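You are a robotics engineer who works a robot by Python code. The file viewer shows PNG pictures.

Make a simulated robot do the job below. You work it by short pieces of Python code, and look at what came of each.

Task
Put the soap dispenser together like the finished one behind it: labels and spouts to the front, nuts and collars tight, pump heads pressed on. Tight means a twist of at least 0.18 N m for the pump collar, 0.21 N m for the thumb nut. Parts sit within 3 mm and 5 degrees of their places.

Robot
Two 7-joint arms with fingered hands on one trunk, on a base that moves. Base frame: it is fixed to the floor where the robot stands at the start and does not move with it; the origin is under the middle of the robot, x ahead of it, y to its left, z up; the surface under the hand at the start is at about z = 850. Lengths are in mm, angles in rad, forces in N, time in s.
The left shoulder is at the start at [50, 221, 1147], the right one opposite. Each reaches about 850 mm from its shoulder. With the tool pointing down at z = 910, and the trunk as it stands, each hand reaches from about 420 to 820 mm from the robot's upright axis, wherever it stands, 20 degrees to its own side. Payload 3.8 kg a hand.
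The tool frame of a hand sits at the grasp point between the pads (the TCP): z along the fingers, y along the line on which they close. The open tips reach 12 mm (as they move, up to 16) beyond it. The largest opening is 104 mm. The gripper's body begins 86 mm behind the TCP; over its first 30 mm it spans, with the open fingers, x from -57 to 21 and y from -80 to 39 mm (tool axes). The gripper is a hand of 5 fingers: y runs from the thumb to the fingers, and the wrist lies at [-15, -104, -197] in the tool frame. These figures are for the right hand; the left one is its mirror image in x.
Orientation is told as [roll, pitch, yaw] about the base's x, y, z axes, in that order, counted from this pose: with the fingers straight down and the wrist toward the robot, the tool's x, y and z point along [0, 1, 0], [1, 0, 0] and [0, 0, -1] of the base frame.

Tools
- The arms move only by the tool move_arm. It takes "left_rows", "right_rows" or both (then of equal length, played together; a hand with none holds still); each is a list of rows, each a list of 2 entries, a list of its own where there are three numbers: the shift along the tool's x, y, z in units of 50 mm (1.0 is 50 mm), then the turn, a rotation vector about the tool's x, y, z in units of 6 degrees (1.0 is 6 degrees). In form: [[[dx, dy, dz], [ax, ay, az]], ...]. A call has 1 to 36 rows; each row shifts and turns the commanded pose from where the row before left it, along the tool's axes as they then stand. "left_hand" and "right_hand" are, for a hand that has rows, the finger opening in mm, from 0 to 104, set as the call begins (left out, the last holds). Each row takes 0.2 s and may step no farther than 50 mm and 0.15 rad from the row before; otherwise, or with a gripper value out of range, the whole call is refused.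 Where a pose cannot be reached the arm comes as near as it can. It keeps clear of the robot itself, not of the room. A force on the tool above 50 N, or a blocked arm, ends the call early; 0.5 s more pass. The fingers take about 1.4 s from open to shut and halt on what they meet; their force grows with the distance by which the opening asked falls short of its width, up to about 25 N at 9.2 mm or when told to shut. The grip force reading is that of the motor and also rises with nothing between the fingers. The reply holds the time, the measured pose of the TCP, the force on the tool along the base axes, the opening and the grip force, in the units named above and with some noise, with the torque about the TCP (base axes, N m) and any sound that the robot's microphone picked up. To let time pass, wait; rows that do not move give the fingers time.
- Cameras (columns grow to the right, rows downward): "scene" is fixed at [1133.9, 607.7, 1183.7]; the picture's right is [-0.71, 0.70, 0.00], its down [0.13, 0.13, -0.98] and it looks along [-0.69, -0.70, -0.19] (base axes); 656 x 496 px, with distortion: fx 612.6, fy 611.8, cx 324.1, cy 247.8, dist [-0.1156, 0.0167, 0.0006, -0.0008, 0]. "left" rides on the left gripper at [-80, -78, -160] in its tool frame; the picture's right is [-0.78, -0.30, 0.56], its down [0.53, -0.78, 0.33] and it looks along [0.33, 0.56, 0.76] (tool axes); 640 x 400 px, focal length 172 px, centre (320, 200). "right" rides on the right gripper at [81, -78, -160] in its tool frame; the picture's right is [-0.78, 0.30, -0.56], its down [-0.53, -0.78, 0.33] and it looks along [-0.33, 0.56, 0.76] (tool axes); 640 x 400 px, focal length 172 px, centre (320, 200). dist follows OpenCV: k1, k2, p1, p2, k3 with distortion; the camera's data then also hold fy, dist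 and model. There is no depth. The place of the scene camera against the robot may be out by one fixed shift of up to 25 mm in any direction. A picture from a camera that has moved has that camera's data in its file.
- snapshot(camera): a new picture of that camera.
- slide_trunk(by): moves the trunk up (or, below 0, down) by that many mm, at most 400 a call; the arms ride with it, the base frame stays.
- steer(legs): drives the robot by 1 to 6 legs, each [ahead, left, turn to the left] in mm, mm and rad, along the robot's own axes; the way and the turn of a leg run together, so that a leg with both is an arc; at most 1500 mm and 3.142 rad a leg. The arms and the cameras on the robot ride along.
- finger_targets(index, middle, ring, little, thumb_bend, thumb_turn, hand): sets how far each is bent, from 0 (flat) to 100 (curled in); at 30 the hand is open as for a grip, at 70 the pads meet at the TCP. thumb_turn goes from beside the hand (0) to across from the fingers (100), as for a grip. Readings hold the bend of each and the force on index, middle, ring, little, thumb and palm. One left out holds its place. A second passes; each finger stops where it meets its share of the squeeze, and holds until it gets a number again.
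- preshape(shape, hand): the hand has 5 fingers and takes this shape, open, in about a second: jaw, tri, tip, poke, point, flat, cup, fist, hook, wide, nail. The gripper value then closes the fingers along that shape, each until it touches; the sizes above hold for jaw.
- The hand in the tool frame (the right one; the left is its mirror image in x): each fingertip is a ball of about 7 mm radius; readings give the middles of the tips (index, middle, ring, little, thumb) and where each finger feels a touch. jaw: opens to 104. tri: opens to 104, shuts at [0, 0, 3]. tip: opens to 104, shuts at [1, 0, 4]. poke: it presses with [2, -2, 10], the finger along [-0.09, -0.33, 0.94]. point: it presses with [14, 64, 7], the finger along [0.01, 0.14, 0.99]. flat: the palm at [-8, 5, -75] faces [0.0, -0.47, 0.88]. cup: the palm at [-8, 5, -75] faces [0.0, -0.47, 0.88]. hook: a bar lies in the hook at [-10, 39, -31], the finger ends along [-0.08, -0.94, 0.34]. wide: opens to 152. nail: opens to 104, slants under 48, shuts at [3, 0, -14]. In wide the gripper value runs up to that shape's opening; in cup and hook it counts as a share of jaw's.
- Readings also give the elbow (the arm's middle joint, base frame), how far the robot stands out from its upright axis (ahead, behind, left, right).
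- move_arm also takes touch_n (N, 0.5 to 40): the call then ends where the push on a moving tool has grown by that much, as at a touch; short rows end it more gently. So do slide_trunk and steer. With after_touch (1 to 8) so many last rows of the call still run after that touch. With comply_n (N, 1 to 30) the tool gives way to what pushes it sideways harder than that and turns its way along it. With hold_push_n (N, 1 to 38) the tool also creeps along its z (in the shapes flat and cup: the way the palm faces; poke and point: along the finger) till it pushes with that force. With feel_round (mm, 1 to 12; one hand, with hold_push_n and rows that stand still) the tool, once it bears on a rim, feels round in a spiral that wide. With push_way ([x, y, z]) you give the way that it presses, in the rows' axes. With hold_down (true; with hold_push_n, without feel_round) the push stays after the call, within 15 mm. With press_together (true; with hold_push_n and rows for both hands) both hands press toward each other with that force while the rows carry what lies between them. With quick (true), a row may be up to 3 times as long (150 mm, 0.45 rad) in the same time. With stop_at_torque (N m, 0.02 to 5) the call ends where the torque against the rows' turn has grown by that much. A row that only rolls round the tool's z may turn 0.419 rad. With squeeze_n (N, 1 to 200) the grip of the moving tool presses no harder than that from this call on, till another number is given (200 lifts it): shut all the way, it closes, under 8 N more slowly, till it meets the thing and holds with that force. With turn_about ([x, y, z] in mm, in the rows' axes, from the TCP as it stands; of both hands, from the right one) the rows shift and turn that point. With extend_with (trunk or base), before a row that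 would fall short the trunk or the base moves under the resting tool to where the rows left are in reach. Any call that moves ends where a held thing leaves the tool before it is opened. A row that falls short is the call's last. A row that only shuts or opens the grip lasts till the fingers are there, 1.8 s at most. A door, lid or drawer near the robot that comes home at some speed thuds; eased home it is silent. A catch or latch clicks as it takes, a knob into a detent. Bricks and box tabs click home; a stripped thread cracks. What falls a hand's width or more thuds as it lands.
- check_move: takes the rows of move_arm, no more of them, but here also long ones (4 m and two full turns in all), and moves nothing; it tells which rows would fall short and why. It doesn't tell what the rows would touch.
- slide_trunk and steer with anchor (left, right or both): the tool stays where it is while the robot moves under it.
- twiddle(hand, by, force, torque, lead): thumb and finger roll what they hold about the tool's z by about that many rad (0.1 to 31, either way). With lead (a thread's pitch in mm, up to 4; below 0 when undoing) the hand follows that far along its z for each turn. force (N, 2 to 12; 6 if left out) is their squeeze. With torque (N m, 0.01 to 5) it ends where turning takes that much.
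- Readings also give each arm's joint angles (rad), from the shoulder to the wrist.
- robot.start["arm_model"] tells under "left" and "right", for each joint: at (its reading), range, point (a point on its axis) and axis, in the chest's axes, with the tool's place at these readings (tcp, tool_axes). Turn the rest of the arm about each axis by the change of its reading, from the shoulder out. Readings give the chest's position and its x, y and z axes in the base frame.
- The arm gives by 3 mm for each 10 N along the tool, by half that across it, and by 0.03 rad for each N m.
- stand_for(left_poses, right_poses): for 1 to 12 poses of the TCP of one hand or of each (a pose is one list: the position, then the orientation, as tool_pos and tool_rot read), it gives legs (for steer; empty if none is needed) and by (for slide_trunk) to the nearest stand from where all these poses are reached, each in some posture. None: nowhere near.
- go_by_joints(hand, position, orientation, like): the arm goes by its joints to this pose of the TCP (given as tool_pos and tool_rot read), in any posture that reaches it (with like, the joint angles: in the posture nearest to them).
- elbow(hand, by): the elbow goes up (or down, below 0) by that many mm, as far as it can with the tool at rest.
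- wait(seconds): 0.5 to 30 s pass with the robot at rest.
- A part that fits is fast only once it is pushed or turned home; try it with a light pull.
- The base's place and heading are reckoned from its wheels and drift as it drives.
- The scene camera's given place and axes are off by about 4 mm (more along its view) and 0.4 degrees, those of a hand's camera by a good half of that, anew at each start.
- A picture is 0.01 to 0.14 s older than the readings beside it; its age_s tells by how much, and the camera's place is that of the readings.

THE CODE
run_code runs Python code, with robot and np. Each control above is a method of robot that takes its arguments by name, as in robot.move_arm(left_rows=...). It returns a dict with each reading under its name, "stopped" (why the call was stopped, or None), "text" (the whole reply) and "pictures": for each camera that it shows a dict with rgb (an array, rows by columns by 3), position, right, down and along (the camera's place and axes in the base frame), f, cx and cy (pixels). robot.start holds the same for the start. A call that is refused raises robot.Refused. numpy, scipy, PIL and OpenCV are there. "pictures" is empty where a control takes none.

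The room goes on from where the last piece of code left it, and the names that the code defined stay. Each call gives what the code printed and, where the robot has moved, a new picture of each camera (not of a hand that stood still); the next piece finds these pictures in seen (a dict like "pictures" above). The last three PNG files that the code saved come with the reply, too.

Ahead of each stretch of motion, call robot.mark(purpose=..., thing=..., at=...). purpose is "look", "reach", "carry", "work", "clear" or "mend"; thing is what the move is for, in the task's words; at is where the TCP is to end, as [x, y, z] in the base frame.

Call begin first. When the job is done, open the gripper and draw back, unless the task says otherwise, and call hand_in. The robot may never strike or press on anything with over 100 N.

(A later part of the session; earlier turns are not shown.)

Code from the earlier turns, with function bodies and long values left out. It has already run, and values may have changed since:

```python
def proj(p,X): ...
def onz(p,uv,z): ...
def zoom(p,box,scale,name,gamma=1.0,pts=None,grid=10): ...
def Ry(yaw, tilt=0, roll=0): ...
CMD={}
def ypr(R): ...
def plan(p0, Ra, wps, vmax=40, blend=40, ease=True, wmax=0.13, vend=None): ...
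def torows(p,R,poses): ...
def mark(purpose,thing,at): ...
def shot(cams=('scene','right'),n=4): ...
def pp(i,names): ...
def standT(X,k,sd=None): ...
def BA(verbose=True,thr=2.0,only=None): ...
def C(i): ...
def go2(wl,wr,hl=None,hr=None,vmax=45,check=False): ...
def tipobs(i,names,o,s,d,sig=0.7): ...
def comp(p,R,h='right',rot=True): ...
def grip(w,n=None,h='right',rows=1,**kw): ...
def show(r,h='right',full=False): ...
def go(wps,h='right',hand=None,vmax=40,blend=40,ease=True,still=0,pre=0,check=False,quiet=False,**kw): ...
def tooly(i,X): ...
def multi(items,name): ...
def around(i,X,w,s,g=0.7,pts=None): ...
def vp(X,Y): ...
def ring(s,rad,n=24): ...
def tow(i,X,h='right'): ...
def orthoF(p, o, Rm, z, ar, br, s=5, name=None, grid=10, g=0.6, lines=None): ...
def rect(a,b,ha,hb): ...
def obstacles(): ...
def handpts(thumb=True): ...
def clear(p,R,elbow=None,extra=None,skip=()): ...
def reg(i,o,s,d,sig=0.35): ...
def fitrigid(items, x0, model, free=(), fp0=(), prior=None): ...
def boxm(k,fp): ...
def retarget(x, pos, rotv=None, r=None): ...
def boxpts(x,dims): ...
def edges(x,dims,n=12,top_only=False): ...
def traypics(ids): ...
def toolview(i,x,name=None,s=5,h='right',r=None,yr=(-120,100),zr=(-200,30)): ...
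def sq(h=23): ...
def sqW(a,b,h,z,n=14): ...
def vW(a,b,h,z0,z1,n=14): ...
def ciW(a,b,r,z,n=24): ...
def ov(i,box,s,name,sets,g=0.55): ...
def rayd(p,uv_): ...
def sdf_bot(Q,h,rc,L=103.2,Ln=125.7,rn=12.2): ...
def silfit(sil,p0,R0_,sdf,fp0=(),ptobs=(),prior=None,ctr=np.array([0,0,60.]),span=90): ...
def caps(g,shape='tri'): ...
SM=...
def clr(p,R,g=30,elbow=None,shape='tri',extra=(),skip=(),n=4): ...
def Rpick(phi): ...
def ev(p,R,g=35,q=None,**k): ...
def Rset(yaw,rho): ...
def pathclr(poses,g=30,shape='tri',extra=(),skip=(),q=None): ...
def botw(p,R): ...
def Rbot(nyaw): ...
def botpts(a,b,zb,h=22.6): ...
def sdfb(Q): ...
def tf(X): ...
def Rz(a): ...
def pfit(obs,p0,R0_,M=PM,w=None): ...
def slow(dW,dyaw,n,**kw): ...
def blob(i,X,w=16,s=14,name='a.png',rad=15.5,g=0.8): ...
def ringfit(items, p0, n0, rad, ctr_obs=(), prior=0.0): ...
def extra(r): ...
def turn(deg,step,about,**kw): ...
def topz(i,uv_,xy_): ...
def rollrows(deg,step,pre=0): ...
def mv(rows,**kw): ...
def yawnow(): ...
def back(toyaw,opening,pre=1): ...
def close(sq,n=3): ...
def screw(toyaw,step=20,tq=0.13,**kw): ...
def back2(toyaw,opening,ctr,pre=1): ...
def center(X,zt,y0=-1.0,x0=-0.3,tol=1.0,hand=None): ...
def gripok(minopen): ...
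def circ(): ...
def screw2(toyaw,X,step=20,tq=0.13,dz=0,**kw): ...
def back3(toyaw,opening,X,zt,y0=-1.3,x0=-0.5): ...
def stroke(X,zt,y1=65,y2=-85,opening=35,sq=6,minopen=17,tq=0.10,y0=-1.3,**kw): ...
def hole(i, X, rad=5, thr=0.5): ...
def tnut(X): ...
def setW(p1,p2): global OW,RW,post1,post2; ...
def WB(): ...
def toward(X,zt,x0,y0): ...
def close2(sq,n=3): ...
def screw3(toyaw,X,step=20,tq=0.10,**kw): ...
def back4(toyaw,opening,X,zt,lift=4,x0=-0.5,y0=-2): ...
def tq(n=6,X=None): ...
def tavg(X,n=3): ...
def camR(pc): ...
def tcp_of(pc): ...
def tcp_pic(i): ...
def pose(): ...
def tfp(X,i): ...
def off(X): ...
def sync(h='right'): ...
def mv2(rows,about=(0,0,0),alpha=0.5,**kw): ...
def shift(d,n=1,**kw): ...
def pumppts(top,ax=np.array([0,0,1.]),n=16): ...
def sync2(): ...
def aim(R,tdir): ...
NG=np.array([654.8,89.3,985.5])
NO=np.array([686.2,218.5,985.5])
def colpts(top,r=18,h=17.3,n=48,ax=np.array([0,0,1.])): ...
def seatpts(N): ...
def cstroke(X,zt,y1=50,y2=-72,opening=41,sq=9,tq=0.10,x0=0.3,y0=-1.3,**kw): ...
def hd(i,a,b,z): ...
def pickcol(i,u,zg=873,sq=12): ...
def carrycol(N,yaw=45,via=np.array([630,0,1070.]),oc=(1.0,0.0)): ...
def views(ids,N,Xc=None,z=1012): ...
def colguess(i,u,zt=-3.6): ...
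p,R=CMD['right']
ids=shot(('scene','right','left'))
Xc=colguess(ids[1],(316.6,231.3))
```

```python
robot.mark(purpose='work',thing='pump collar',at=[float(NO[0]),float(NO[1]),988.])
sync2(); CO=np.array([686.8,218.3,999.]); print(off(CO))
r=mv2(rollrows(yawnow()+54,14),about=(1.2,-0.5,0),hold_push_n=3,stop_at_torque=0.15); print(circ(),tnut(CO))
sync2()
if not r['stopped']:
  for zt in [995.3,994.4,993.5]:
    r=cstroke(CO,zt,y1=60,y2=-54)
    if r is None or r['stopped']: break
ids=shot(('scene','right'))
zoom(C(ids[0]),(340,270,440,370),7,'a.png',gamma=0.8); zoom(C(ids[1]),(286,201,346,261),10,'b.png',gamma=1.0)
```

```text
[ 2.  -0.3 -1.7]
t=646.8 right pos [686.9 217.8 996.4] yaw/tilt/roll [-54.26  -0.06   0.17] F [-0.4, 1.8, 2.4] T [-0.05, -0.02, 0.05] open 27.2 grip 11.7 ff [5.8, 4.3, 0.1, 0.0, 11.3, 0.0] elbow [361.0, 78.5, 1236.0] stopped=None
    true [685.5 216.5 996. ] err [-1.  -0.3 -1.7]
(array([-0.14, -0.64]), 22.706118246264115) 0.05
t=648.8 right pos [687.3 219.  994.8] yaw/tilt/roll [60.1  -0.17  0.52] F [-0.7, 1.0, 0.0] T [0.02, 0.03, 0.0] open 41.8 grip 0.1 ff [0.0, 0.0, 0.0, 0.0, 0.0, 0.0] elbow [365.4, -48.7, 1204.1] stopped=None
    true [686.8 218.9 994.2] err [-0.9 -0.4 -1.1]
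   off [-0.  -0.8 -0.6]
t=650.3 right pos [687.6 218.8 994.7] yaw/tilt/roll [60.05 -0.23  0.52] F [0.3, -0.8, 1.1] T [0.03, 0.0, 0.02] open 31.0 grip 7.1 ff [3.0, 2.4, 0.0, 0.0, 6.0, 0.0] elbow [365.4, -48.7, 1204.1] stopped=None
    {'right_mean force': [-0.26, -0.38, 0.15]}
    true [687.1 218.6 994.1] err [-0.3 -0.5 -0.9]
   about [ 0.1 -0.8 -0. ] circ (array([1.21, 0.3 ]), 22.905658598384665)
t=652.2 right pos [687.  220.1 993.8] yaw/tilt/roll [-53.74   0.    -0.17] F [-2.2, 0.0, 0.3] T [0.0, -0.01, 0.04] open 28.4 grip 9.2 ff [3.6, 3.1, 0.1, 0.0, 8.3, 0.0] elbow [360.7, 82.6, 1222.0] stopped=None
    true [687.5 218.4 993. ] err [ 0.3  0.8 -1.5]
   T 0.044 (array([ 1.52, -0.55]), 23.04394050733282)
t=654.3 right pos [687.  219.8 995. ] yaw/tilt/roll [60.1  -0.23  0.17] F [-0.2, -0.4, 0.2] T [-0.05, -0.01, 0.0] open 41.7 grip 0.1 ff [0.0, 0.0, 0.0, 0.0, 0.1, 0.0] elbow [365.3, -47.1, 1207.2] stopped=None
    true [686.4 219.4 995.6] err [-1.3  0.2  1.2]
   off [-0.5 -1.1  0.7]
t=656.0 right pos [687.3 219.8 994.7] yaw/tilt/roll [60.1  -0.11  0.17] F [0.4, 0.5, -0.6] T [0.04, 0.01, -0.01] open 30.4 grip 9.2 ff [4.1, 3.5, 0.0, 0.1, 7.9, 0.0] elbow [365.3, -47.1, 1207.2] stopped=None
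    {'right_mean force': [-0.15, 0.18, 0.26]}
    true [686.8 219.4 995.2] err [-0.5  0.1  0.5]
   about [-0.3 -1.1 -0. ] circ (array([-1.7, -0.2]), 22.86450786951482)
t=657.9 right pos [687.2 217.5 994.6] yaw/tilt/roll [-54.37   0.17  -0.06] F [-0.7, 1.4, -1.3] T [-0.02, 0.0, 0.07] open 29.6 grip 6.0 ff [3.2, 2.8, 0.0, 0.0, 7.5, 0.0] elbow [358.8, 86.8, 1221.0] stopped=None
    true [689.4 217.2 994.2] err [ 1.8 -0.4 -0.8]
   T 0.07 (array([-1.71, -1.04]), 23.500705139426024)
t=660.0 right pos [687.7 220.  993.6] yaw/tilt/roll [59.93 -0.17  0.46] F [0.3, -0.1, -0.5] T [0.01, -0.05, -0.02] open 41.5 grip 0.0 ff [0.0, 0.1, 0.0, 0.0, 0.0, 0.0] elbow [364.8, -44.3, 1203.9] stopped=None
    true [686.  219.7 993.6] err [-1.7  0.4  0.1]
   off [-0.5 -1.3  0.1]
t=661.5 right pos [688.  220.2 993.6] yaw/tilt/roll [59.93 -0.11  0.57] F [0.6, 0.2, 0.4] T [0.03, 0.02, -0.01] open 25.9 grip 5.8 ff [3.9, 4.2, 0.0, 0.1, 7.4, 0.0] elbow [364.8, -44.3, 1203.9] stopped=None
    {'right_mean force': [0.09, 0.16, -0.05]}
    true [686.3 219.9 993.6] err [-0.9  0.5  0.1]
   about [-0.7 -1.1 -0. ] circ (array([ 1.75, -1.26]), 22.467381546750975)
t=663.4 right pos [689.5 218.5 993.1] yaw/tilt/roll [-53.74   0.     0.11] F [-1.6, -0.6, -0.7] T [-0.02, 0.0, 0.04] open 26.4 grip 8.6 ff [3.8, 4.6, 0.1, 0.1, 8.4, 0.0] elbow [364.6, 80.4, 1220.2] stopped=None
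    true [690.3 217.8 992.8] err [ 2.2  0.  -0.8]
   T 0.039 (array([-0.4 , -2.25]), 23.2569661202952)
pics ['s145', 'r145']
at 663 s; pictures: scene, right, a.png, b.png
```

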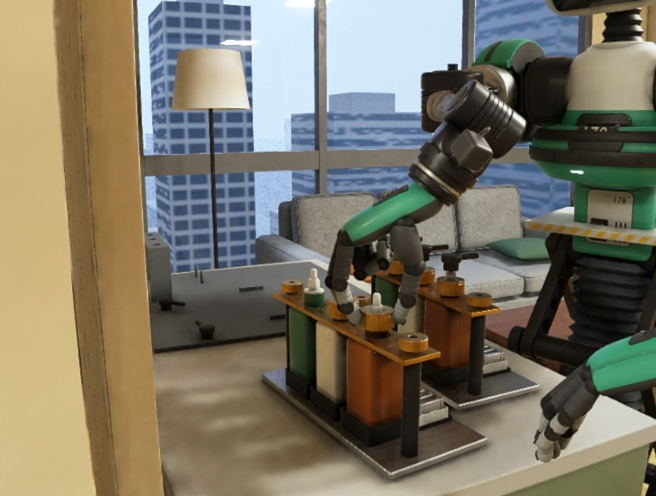

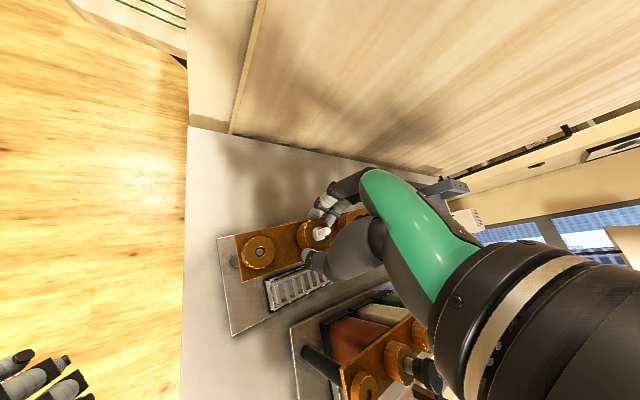

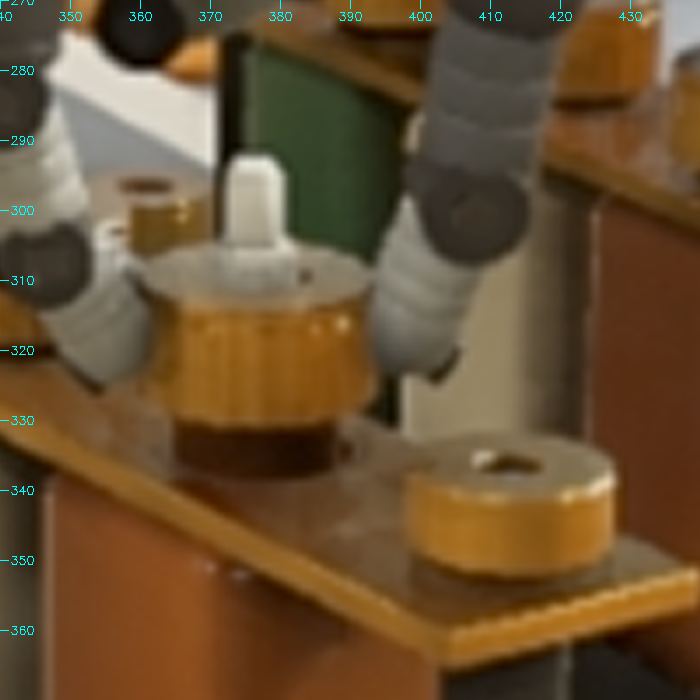

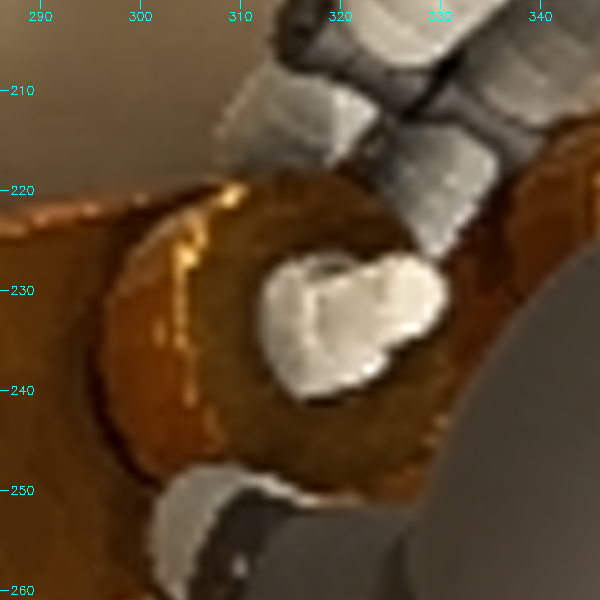

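```python
print(topz('s145',(376.3,309.2),CO[:2])); CO[:2]=[687.0,218.2]
import io,contextlib
def quiet(f,*a,**k):
    b=io.StringIO()
    with contextlib.redirect_stdout(b): r=f(*a,**k)
    L=b.getvalue().split('\n'); t=[l for l in L if l.startswith('t=')]
    print(' | '.join([l.strip() for l in L if l.startswith(('   off','   T ','off','grip'))]),'|',t[0].split(' F ')[1].split(' T ')[0],t[0].split(' ff ')[1].split(' elbow')[0],'|',t[-1].split(' elbow')[0],t[-1].split('stopped=')[1])
    return r
for zt,y1 in [(992.7,60),(991.8,60),(990.9,56),(990.1,54),(989.3,52)]:
    r=quiet(cstroke,CO,zt,y1=y1,y2=-54,tq=0.12)
    if r is None or r['stopped'] or abs(np.array(r['right_force'][:2])).max()>5: break
ids=shot(('scene',))
zoom(C(ids[0]),(340,270,440,370),7,'a.png',gamma=0.8)
```

```text
[687.07 217.98 996.47]
off [-0.8 -1.6 -0.7] | T 0.056 (array([-0.03, -2.46]), 22.796218153005743) | [-0.2, 0.4, 0.1] [0.0, 0.0, 0.0, 0.0, 0.0, 0.0] | t=668.8 right pos [689.4 217.3 993.1] yaw/tilt/roll [-53.97   0.06   0.29] F [-4.2, -0.1, -0.5] T [-0.02, 0.02, 0.06] open 25.8 grip 9.2 ff [3.2, 4.2, 0.0, 0.0, 9.8, 0.0] None
off [ 0.9 -1.4  1.1] | T 0.014 (array([ 0.76, -0.89]), 22.739987723502082) | [0.5, -0.3, 1.1] [0.1, 0.0, 0.0, 0.1, 0.1, 0.0] | t=675.8 right pos [686.8 216.4 993.2] yaw/tilt/roll [-54.32  -0.17   0.34] F [-3.4, -0.1, -0.2] T [0.02, 0.0, 0.02] open 24.8 grip 9.1 ff [3.6, 3.7, 0.0, 0.0, 9.3, 0.0] None
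off [-0.3 -0.5 -0.8] | T -0.026 (array([ 2.03, -0.38]), 22.994855551325) | [0.4, -0.1, -0.1] [0.0, 0.0, 0.0, 0.0, 0.1, 0.0] | t=681.1 right pos [688.8 219.4 990.6] yaw/tilt/roll [-53.97  -0.06   0.23] F [-2.4, 0.4, 0.2] T [-0.03, 0.02, -0.03] open 26.7 grip 9.4 ff [3.6, 3.6, 0.1, 0.0, 9.7, 0.0] None
off [-0.1 -1.3  0.3] | T 0.028 (array([-0.22, -1.5 ]), 22.23718167097176) | [-0.6, -0.7, -0.3] [0.1, 0.1, 0.0, 0.0, 0.0, 0.0] | t=686.4 right pos [687.9 217.6 990.3] yaw/tilt/roll [-53.97   0.06   0.23] F [-3.7, -0.2, 0.9] T [0.02, 0.01, 0.03] open 28.2 grip 9.4 ff [2.7, 3.6, 0.0, 0.0, 8.3, 0.1] None
off [ 0.5 -2.5  0.8] | T 0.023 (array([ 0.9 , -3.97]), 22.246209834504477) | [0.2, -0.2, 0.3] [0.0, 0.0, 0.1, 0.0, 0.0, 0.0] | t=692.7 right pos [688.4 214.6 990.5] yaw/tilt/roll [-54.09   0.46   0.23] F [-2.1, 0.3, 0.4] T [-0.03, 0.04, 0.03] open 27.0 grip 8.8 ff [3.4, 3.4, 0.1, 0.0, 9.1, 0.0] None
pics ['s146']
at 693 s; pictures: scene, right, a.png
```

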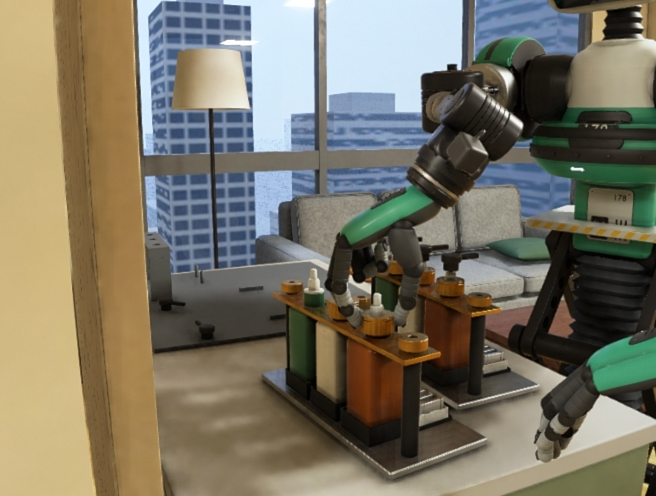

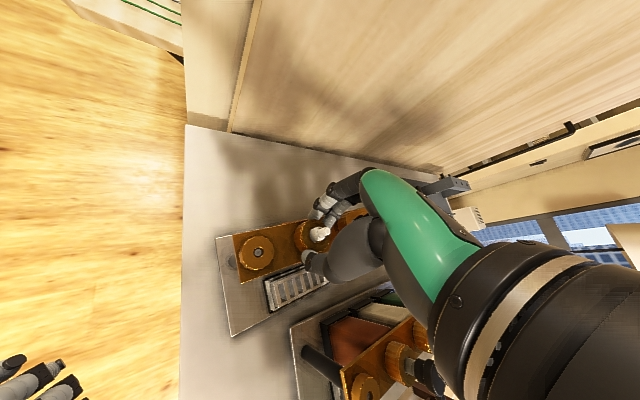

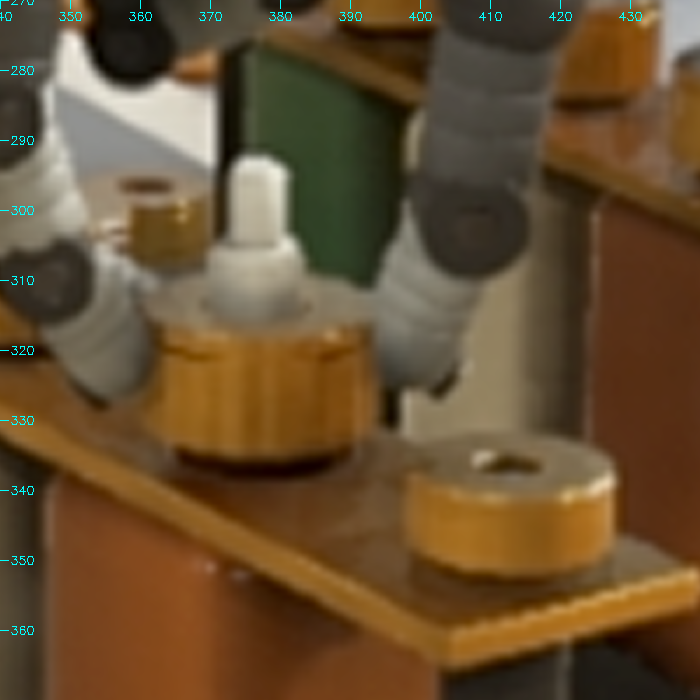

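```python
print(topz('s146',(376.8,313.8),CO[:2])); CO[:2]=[686.7,218.4]
for zt,y1 in [(988.4,50),(987.8,46)]:
    r=quiet(cstroke,CO,zt,y1=y1,y2=-54,tq=0.15,sq=15,step=11)
    if r is None or r['stopped'] or tnut(CO)>0.12: break
```

```text
[686.76 218.48 991.54]
off [ 0.5 -0.9  0.9] | T 0.075 (array([ 0.73, -0.58]), 22.533000512912658) | [1.4, -1.2, -0.9] [0.1, 0.0, 0.0, 0.1, 0.0, 0.0] | t=699.2 right pos [688.  217.5 987.3] yaw/tilt/roll [-54.09   0.23   0.06] F [0.1, 4.0, 0.3] T [0.01, 0.0, 0.07] open 27.3 grip 15.2 ff [5.6, 5.2, 0.0, 0.0, 12.8, 0.1] None
off [ 0.2 -1.   0.4] | T 0.066 (array([ 1.22, -0.4 ]), 22.368675436710763) | [0.7, 0.5, 0.0] [0.0, 0.0, 0.0, 0.0, 0.1, 0.0] | t=705.1 right pos [688.4 215.7 989. ] yaw/tilt/roll [ 8.42 -0.11  0.63] F [-0.2, -2.0, 1.1] T [0.01, -0.02, 0.07] open 26.0 grip 14.8 ff [7.8, 4.9, 0.0, 0.0, 13.7, 0.0] stopped in row 6 (right hand): the torque grew by the amount asked; the commanded pose is now the measured one
at 705 s; pictures: scene, right
```

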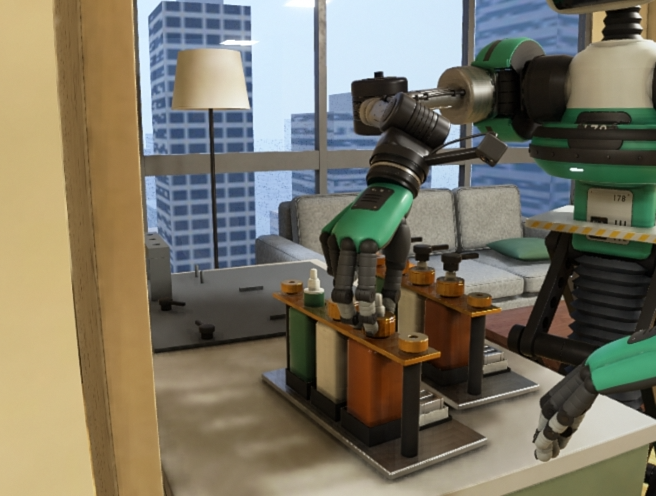

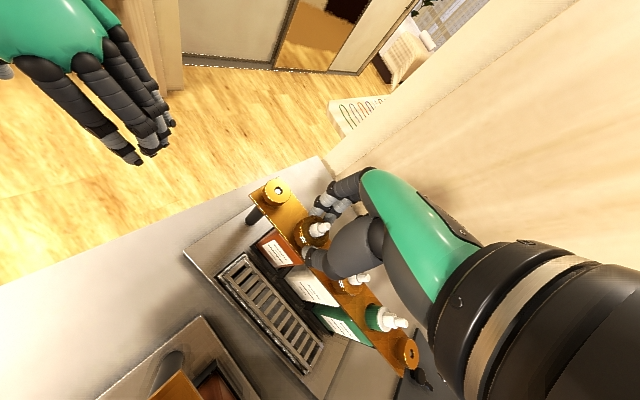

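```python
r=screw3(yawnow()-45,CO,step=3.5,tq=0.21,squeeze_n=20); print('T',tnut(CO),circ())
```

```text
about [1.4 0.  0. ] circ (array([ 1.22, -0.4 ]), 22.368675436710763)
t=706.9 right pos [687.9 217.3 988.3] yaw/tilt/roll [-3.32  0.17  0.57] F [-0.6, -1.6, -0.6] T [-0.01, -0.03, 0.24] open 25.4 grip 20.0 ff [10.3, 7.1, 0.1, 0.0, 19.6, 0.1] elbow [366.3, -40.1, 1217.0] stopped=stopped in row 5 (right hand): the torque grew by the amount asked; the commanded pose is now the measured one
    true [686.  217.6 987.8] err [ 0.2  0.3 -0.3]
    ['stopped in row 5 (right hand): the torque grew by the amount asked; the commanded pose is now the measured one']
T 0.237 (array([-0.06,  0.76]), 21.802817021792983)
at 707 s; pictures: scene, right
```

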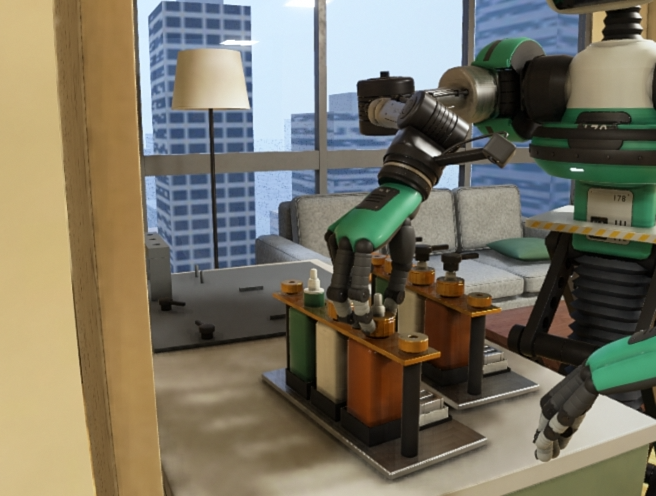

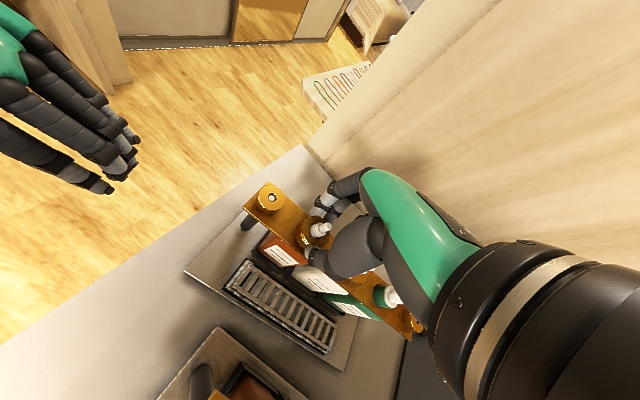

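```python
r=screw3(yawnow()-4,CO,step=2.1,tq=0.15); print('T',tnut(CO),circ())
```

```text
about [0.8 0.6 0. ] circ (array([-0.06,  0.76]), 21.802817021792983)
t=707.6 right pos [687.8 216.9 988.3] yaw/tilt/roll [-7.51  0.11  0.52] F [-2.0, -2.8, 0.5] T [0.0, -0.04, 0.36] open 25.0 grip 20.3 ff [11.5, 6.7, 0.1, 0.1, 20.8, 0.0] elbow [365.2, -33.0, 1219.0] stopped=None
    true [686.4 216.5 988.2] err [ 0.4 -1.1  0.4]
T 0.354 (array([1.47, 0.39]), 21.721482707531617)
at 708 s; pictures: scene, right
```

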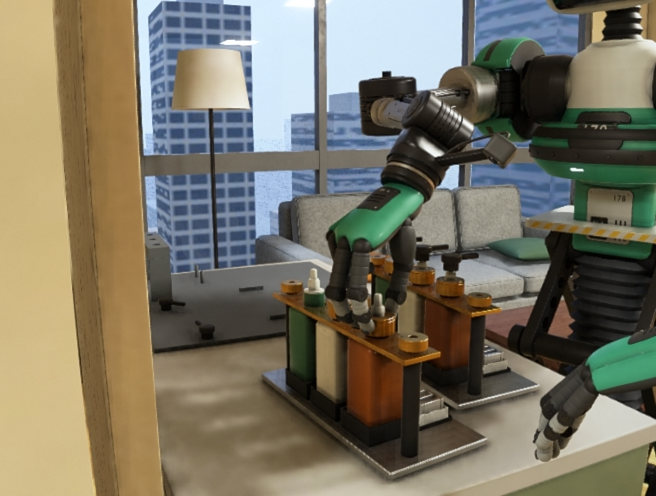

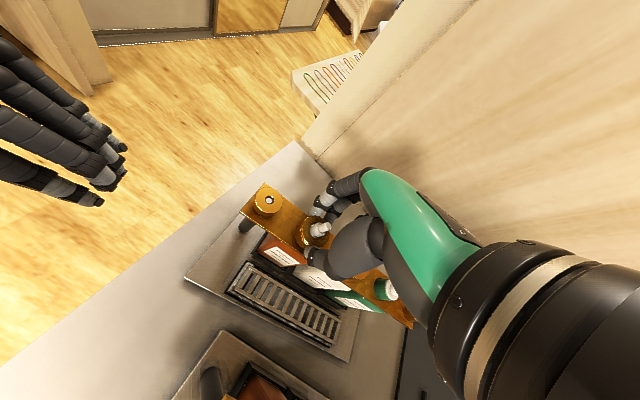

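```python
sync2(); p,R=CMD['right']; CC=np.array([344.6,-114.3,876]); Rc=Ry(45); pc_=np.r_[CC[:2],873]+Rc@[0,1.0,0]
wps=[(p+[0,0,62],R),(np.array([600,0,1065.]),Ry(12)),(np.array([440,-135,1010.]),Ry(35)),(pc_+[0,0,65],Rc),(pc_+[0,0,26],Rc)]
poses=go(wps,vmax=44,blend=[22,70,60,30],pre=3,check=True); pathclr(poses,32,skip=('orangeN',))
```

```text
20 every row is in reach
margin 0.24 [('colC', 16), ('orangeB', 17), ('orangeP', 20), ('mat', 29), ('orange', 31), ('creamP', 33), ('greenP', 35)]
at 708 s; pictures: scene
```

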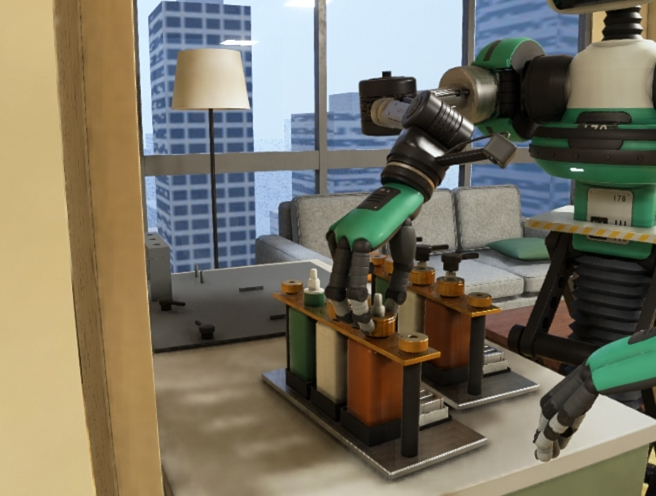

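```python
robot.mark(purpose='reach',thing='pump collar',at=[float(v) for v in pc_])
go(wps,hand=48,vmax=44,blend=[22,70,60,30],pre=3)
ids=shot(); print(blob(ids[1],CC,30,12,'b.png',18),tfp(CC,ids[1]))
```

```text
t=712.8 right pos [ 339.6 -108.5  899.1] yaw/tilt/roll [44.46  0.11  0.29] F [-0.4, 0.7, -0.4] T [-0.05, 0.02, 0.01] open 48.2 grip 0.0 ff [0.0, 0.1, 0.0, 0.0, 0.1, 0.0] elbow [8.8, -277.7, 1265.6] stopped=None
    cmd-meas [ 5.7 -5.1 -0.1] [-0.12 -0.28  0.54] rows 20
pics ['s147', 'r147']
(279, 208) [-6.8 -0.4 23.7]
at 713 s; pictures: scene, right, b.png
```

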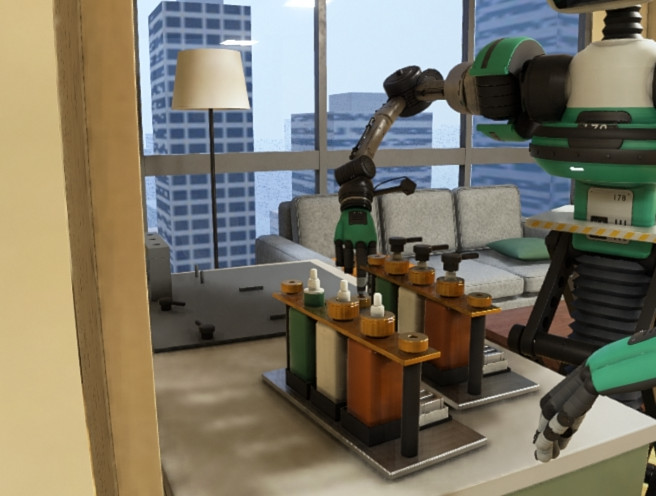

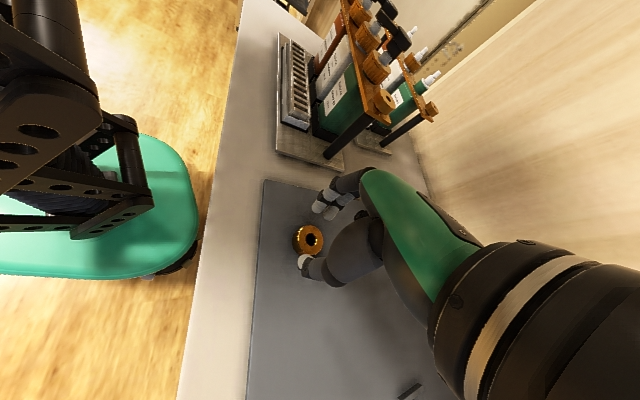

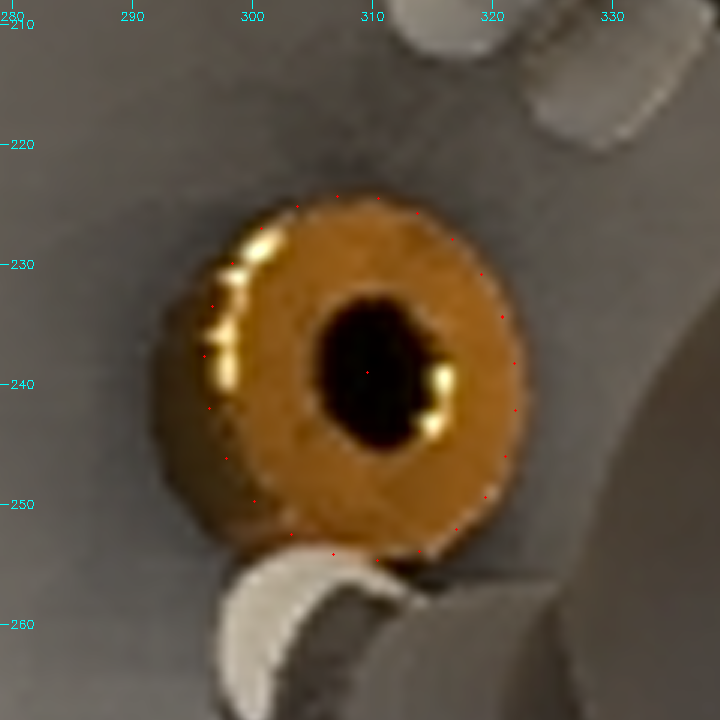

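```python
pickcol('r147',(310.6,239.0))
ids=shot(); zoom(C(ids[1]),(286,201,346,261),11,'b.png',gamma=0.7)
```

```text
[ 345.94 -114.77  876.  ] [-8.1  0.3 23.6]
t=714.5 right pos [ 347.7 -113.7  874.2] yaw/tilt/roll [44.46  0.11  0.34] F [0.1, -0.1, -0.5] T [0.0, 0.0, -0.02] open 48.2 grip 0.0 ff [0.0, 0.0, 0.0, 0.0, 0.0, 0.0] elbow [30.0, -282.8, 1257.5] stopped=None
    cmd-meas [ 4.3 -4.9 -1.6] [ 0.05 -0.11  0.01] rows 5
t=716.6 right pos [ 347.8 -113.8  874.5] yaw/tilt/roll [44.46  0.11  0.29] F [0.6, 0.9, -0.7] T [-0.04, -0.02, 0.04] open 27.1 grip 9.6 ff [4.2, 3.5, 0.0, 0.0, 7.6, 0.0] elbow [30.0, -282.8, 1257.5] stopped=None
    {'right_mean force': [-0.01, -0.15, 0.11], 'right_touch': [[7.4, 16.4, 4.5], [-6.0, 13.8, 3.2], None, None, [1.0, -18.2, 3.4]]}
    tips [[9.0, 20.8, 4.1], [-9.3, 18.9, 4.3], [-25.2, -6.2, -61.6], [-36.3, -7.3, -68.7], [-0.3, -23.8, 3.2]] q [1.316, 1.836, -1.939, 2.168, 1.766, -0.433, -0.78] chest [38.9, 227.8, 1256.0]
(array([ 2.02, -1.01]), 22.904066018875316) True
pics ['s148', 'r148']
at 717 s; pictures: scene, right, b.png
```

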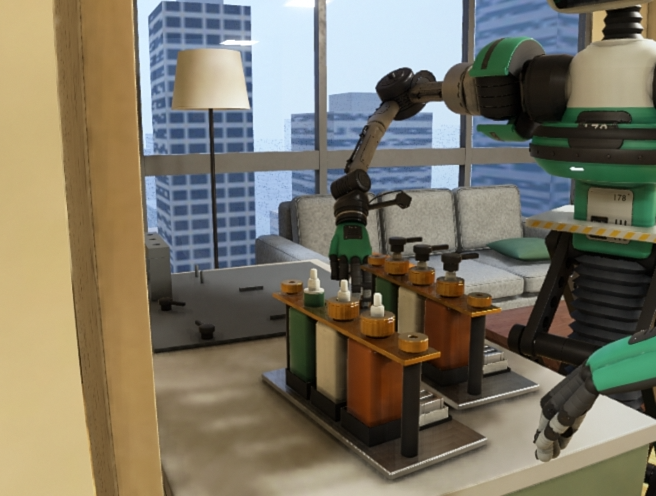

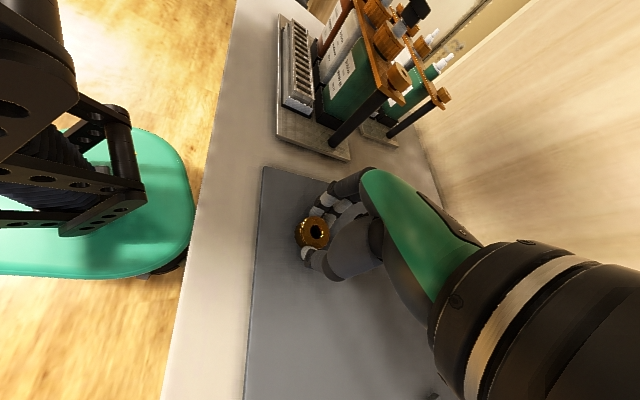

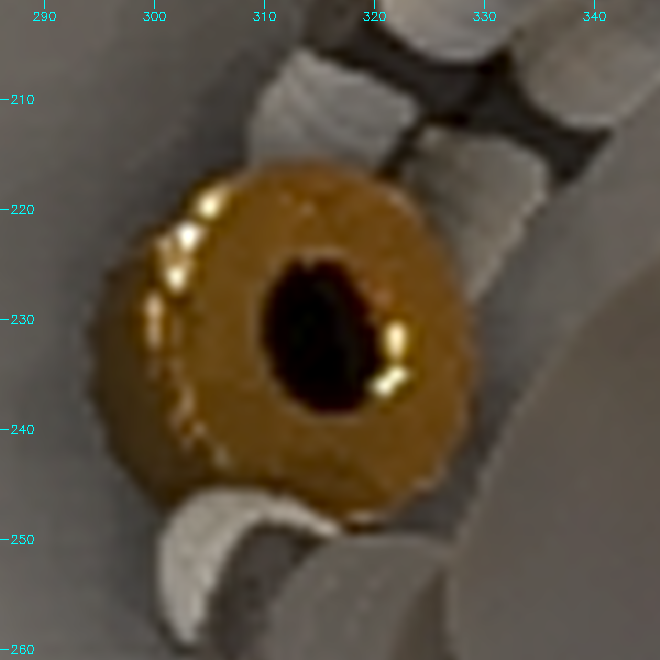

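```python
SM.pop('colC',None)
ids=carrycol(NG,yaw=43,via=np.array([560,-85,1062.]),oc=(1.8,-0.5)); Xc=colguess(ids[1],(315.5,231.5),-2.4); print(Xc,NG); views(ids,NG,Xc)
```

```text
margin 0.26 [('greenP', 4), ('greenB', 16), ('greenN', 26), ('creamP', 33), ('creamN', 37), ('creamB', 38), ('post1', 42)]
t=720.1 right pos [ 655.9   88.5 1034.4] yaw/tilt/roll [43.09  0.   -0.06] F [-0.3, 0.1, -0.2] T [-0.02, -0.01, 0.02] open 27.0 grip 11.9 ff [5.2, 5.7, 0.0, 0.0, 10.6, 0.0] elbow [313.7, -170.4, 1241.2] stopped=None
    cmd-meas [ 0.5 -0.2 -0.4] [ 0.04  0.04 -0.09] rows 15
(array([ 2.97, -1.21]), 22.82301425061233)
pics ['s149', 'r149', 'l149']
[ 653.67   89.93 1035.96] [654.8  89.3 985.5]
at 720 s; pictures: scene, right, a.png, b.png, c.png
```

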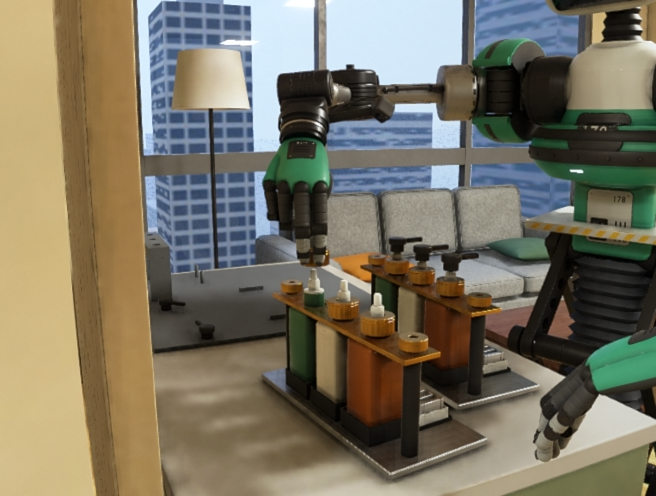

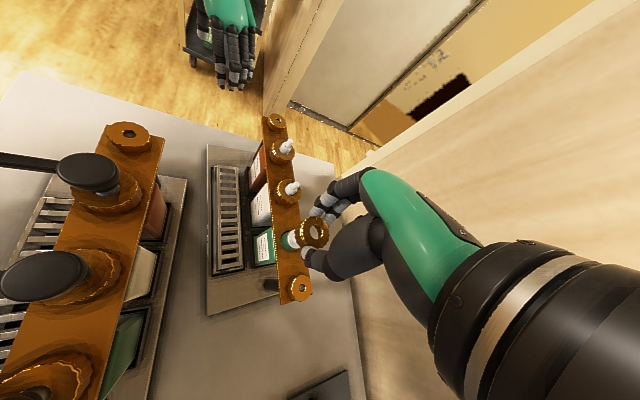

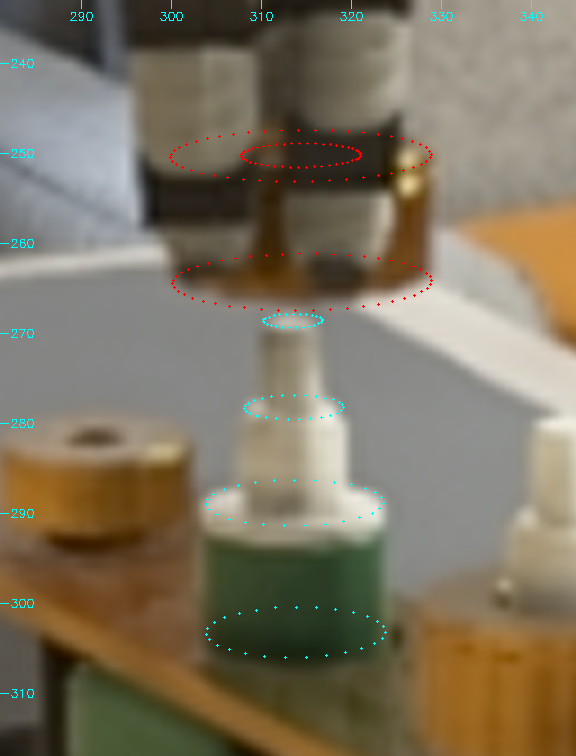

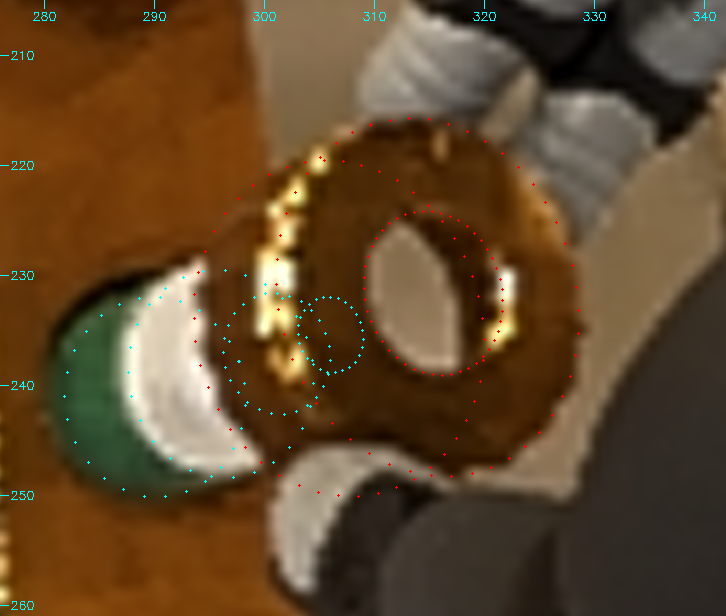

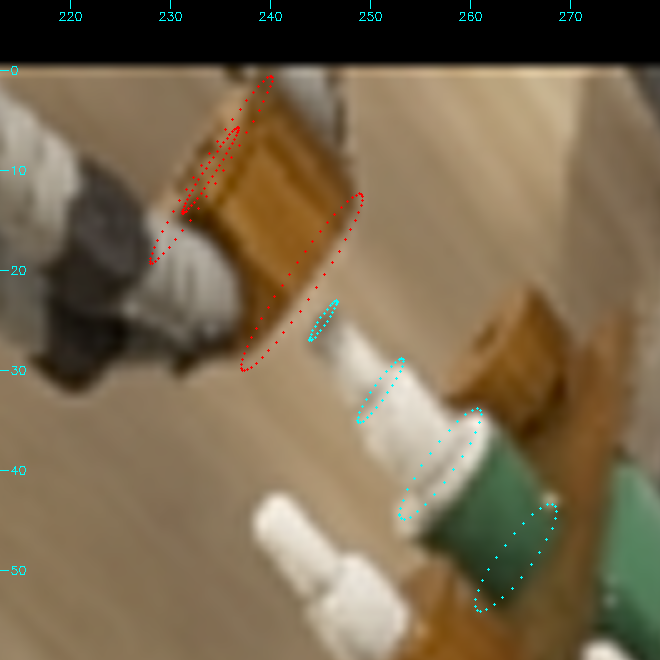

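```python
p,R=CMD['right']
r=go([(p+[0.9,-0.6,-5],R),(p+[0.9,-0.6,-44],R)],vmax=6,blend=2,touch_n=3); print(pose()[0],circ())
ids=shot(('scene','right','left')); Xc=colguess(ids[1],(315.5,231.5),-2.4); print(Xc,NG); views(ids,NG,Xc,1000)
```

```text
t=722.7 right pos [658.2  88.7 996.8] yaw/tilt/roll [43.09 -0.06 -0.06] F [0.9, 1.3, -0.4] T [0.02, 0.0, 0.01] open 26.9 grip 11.4 ff [6.1, 6.2, 0.0, 0.0, 10.2, 0.0] elbow [313.7, -169.2, 1226.2] stopped=stopped in row 10 (right hand): the force on the tool changed by as much as was asked; the commanded pose now lies on the row's line, as far along as the tool got
    cmd-meas [-0.9 -1.   0. ] [ 0.    0.08 -0.09] rows 10
[657.83  87.31 996.64] (array([ 2.86, -0.5 ]), 22.1696721548471)
pics ['s150', 'r150', 'l150']
[656.24  88.33 999.04] [654.8  89.3 985.5]
at 723 s; pictures: scene, right, a.png, b.png, c.png
```

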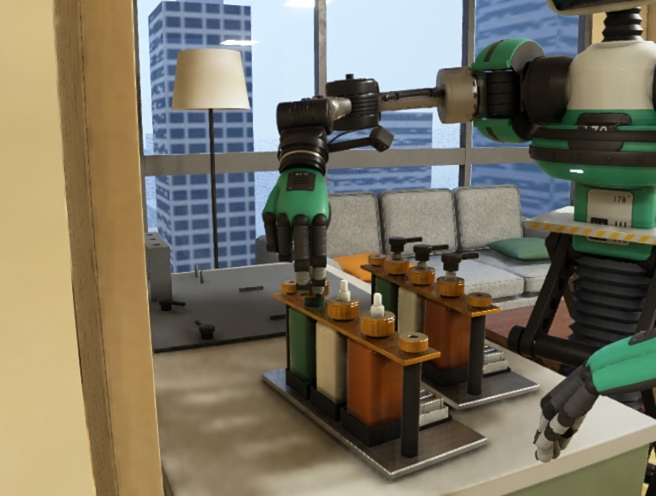

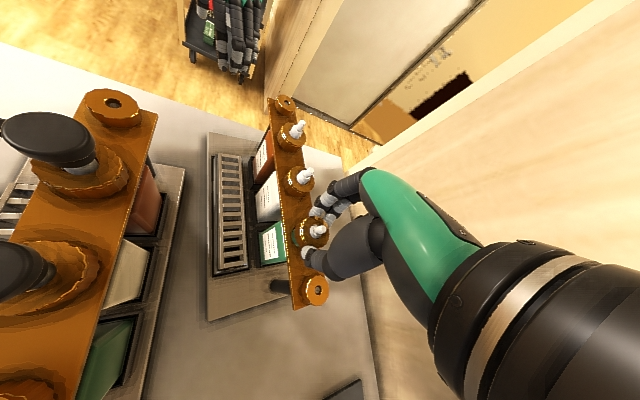

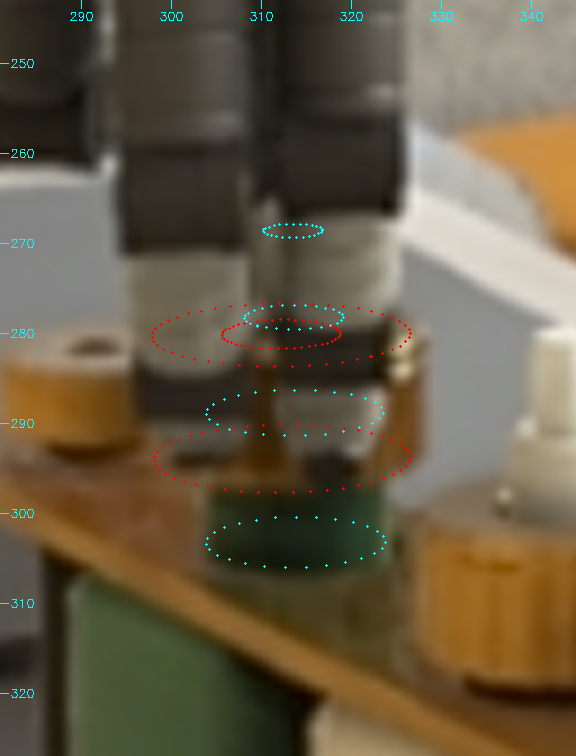

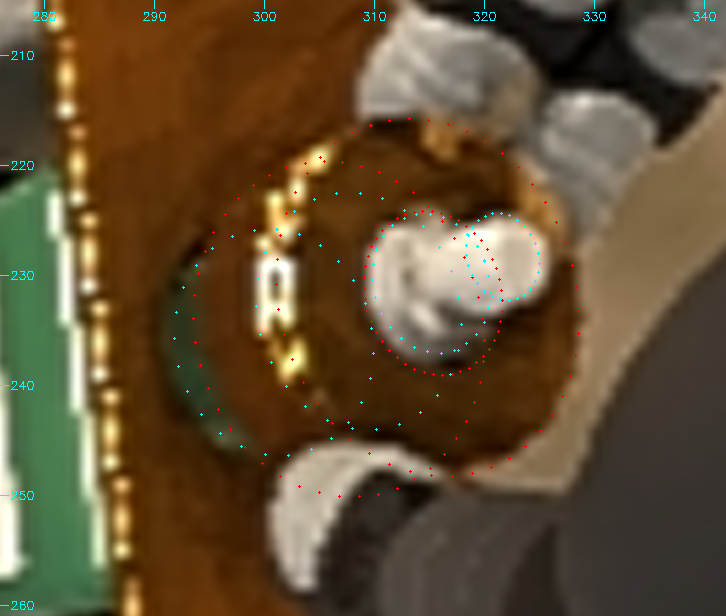

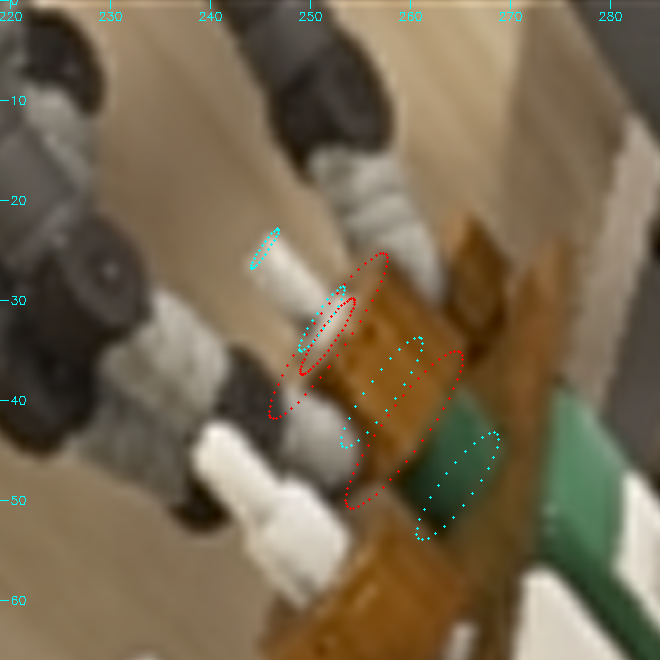

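```python
robot.mark(purpose='work',thing='pump collar',at=[float(NG[0]),float(NG[1]),988.])
sync2(); CO=np.array([655.2,89.2,999.]); print(off(CO))
r=mv2(rollrows(yawnow()+80,14),about=(2.4,-0.6,0),hold_push_n=3,stop_at_torque=0.15); print(circ(),tnut(CO))
sync2()
if not r['stopped']:
  for zt in [995.2,994.2,993.1]:
    r=quiet(cstroke,CO,zt,y1=50,y2=-80)
    if r is None or r['stopped'] or abs(np.array(r['right_force'][:2])).max()>5: break
ids=shot(('scene','right'))
zoom(C(ids[0]),(270,245,370,325),7,'a.png',gamma=0.8); zoom(C(ids[1]),(286,201,346,261),10,'b.png',gamma=1.0)
```

```text
[ 3.2 -0.6 -2.4]
t=725.1 right pos [652.4  87.9 995.2] yaw/tilt/roll [-80.33  -0.29   0.23] F [1.8, 2.7, 3.2] T [0.0, 0.01, 0.04] open 26.6 grip 12.1 ff [5.1, 4.7, 0.0, 0.0, 11.3, 0.1] elbow [368.4, -20.0, 1211.4] stopped=None
    true [652.4  88.1 995.2] err [-1.3 -0.3 -1.5]
(array([ 3.86, -1.46]), 22.289702283950156) 0.035
off [ 0.5 -1.4  0.1] | T 0.012 (array([ 0.62, -0.3 ]), 22.60661481364598) | [-0.6, -0.6, 0.0] [0.0, 0.0, 0.0, 0.0, 0.1, 0.0] | t=731.0 right pos [655.5  88.8 993.3] yaw/tilt/roll [-80.16   0.06  -0.06] F [3.1, 4.0, 0.0] T [0.03, -0.02, 0.01] open 30.0 grip 8.9 ff [4.1, 2.8, 0.0, 0.0, 9.5, 0.1] None
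off [ 0.9 -0.3  0.9] | T 0.031 (array([-0.34, -2.02]), 22.620476328602436) | [0.3, 0.1, -0.4] [0.0, 0.1, 0.0, 0.0, 0.0, 0.0] | t=736.9 right pos [655.   87.9 993.7] yaw/tilt/roll [-80.21  -0.34   0.4 ] F [1.5, 3.0, -0.7] T [-0.02, 0.02, 0.03] open 27.7 grip 8.8 ff [4.4, 2.0, 0.0, 0.0, 9.4, 0.0] None
off [ 1.1 -0.3 -0.1] | T 0.03 (array([ 0.35, -1.4 ]), 22.898183452999593) | [-0.3, -0.4, 0.7] [0.0, 0.1, 0.0, 0.1, 0.0, 0.0] | t=742.7 right pos [655.3  90.2 993.2] yaw/tilt/roll [-79.76   0.06   0.34] F [0.6, 3.2, 0.9] T [0.04, 0.02, 0.03] open 27.4 grip 9.0 ff [4.9, 2.7, 0.0, 0.1, 9.6, 0.0] None
pics ['s151', 'r151']
at 743 s; pictures: scene, right, a.png, b.png
```

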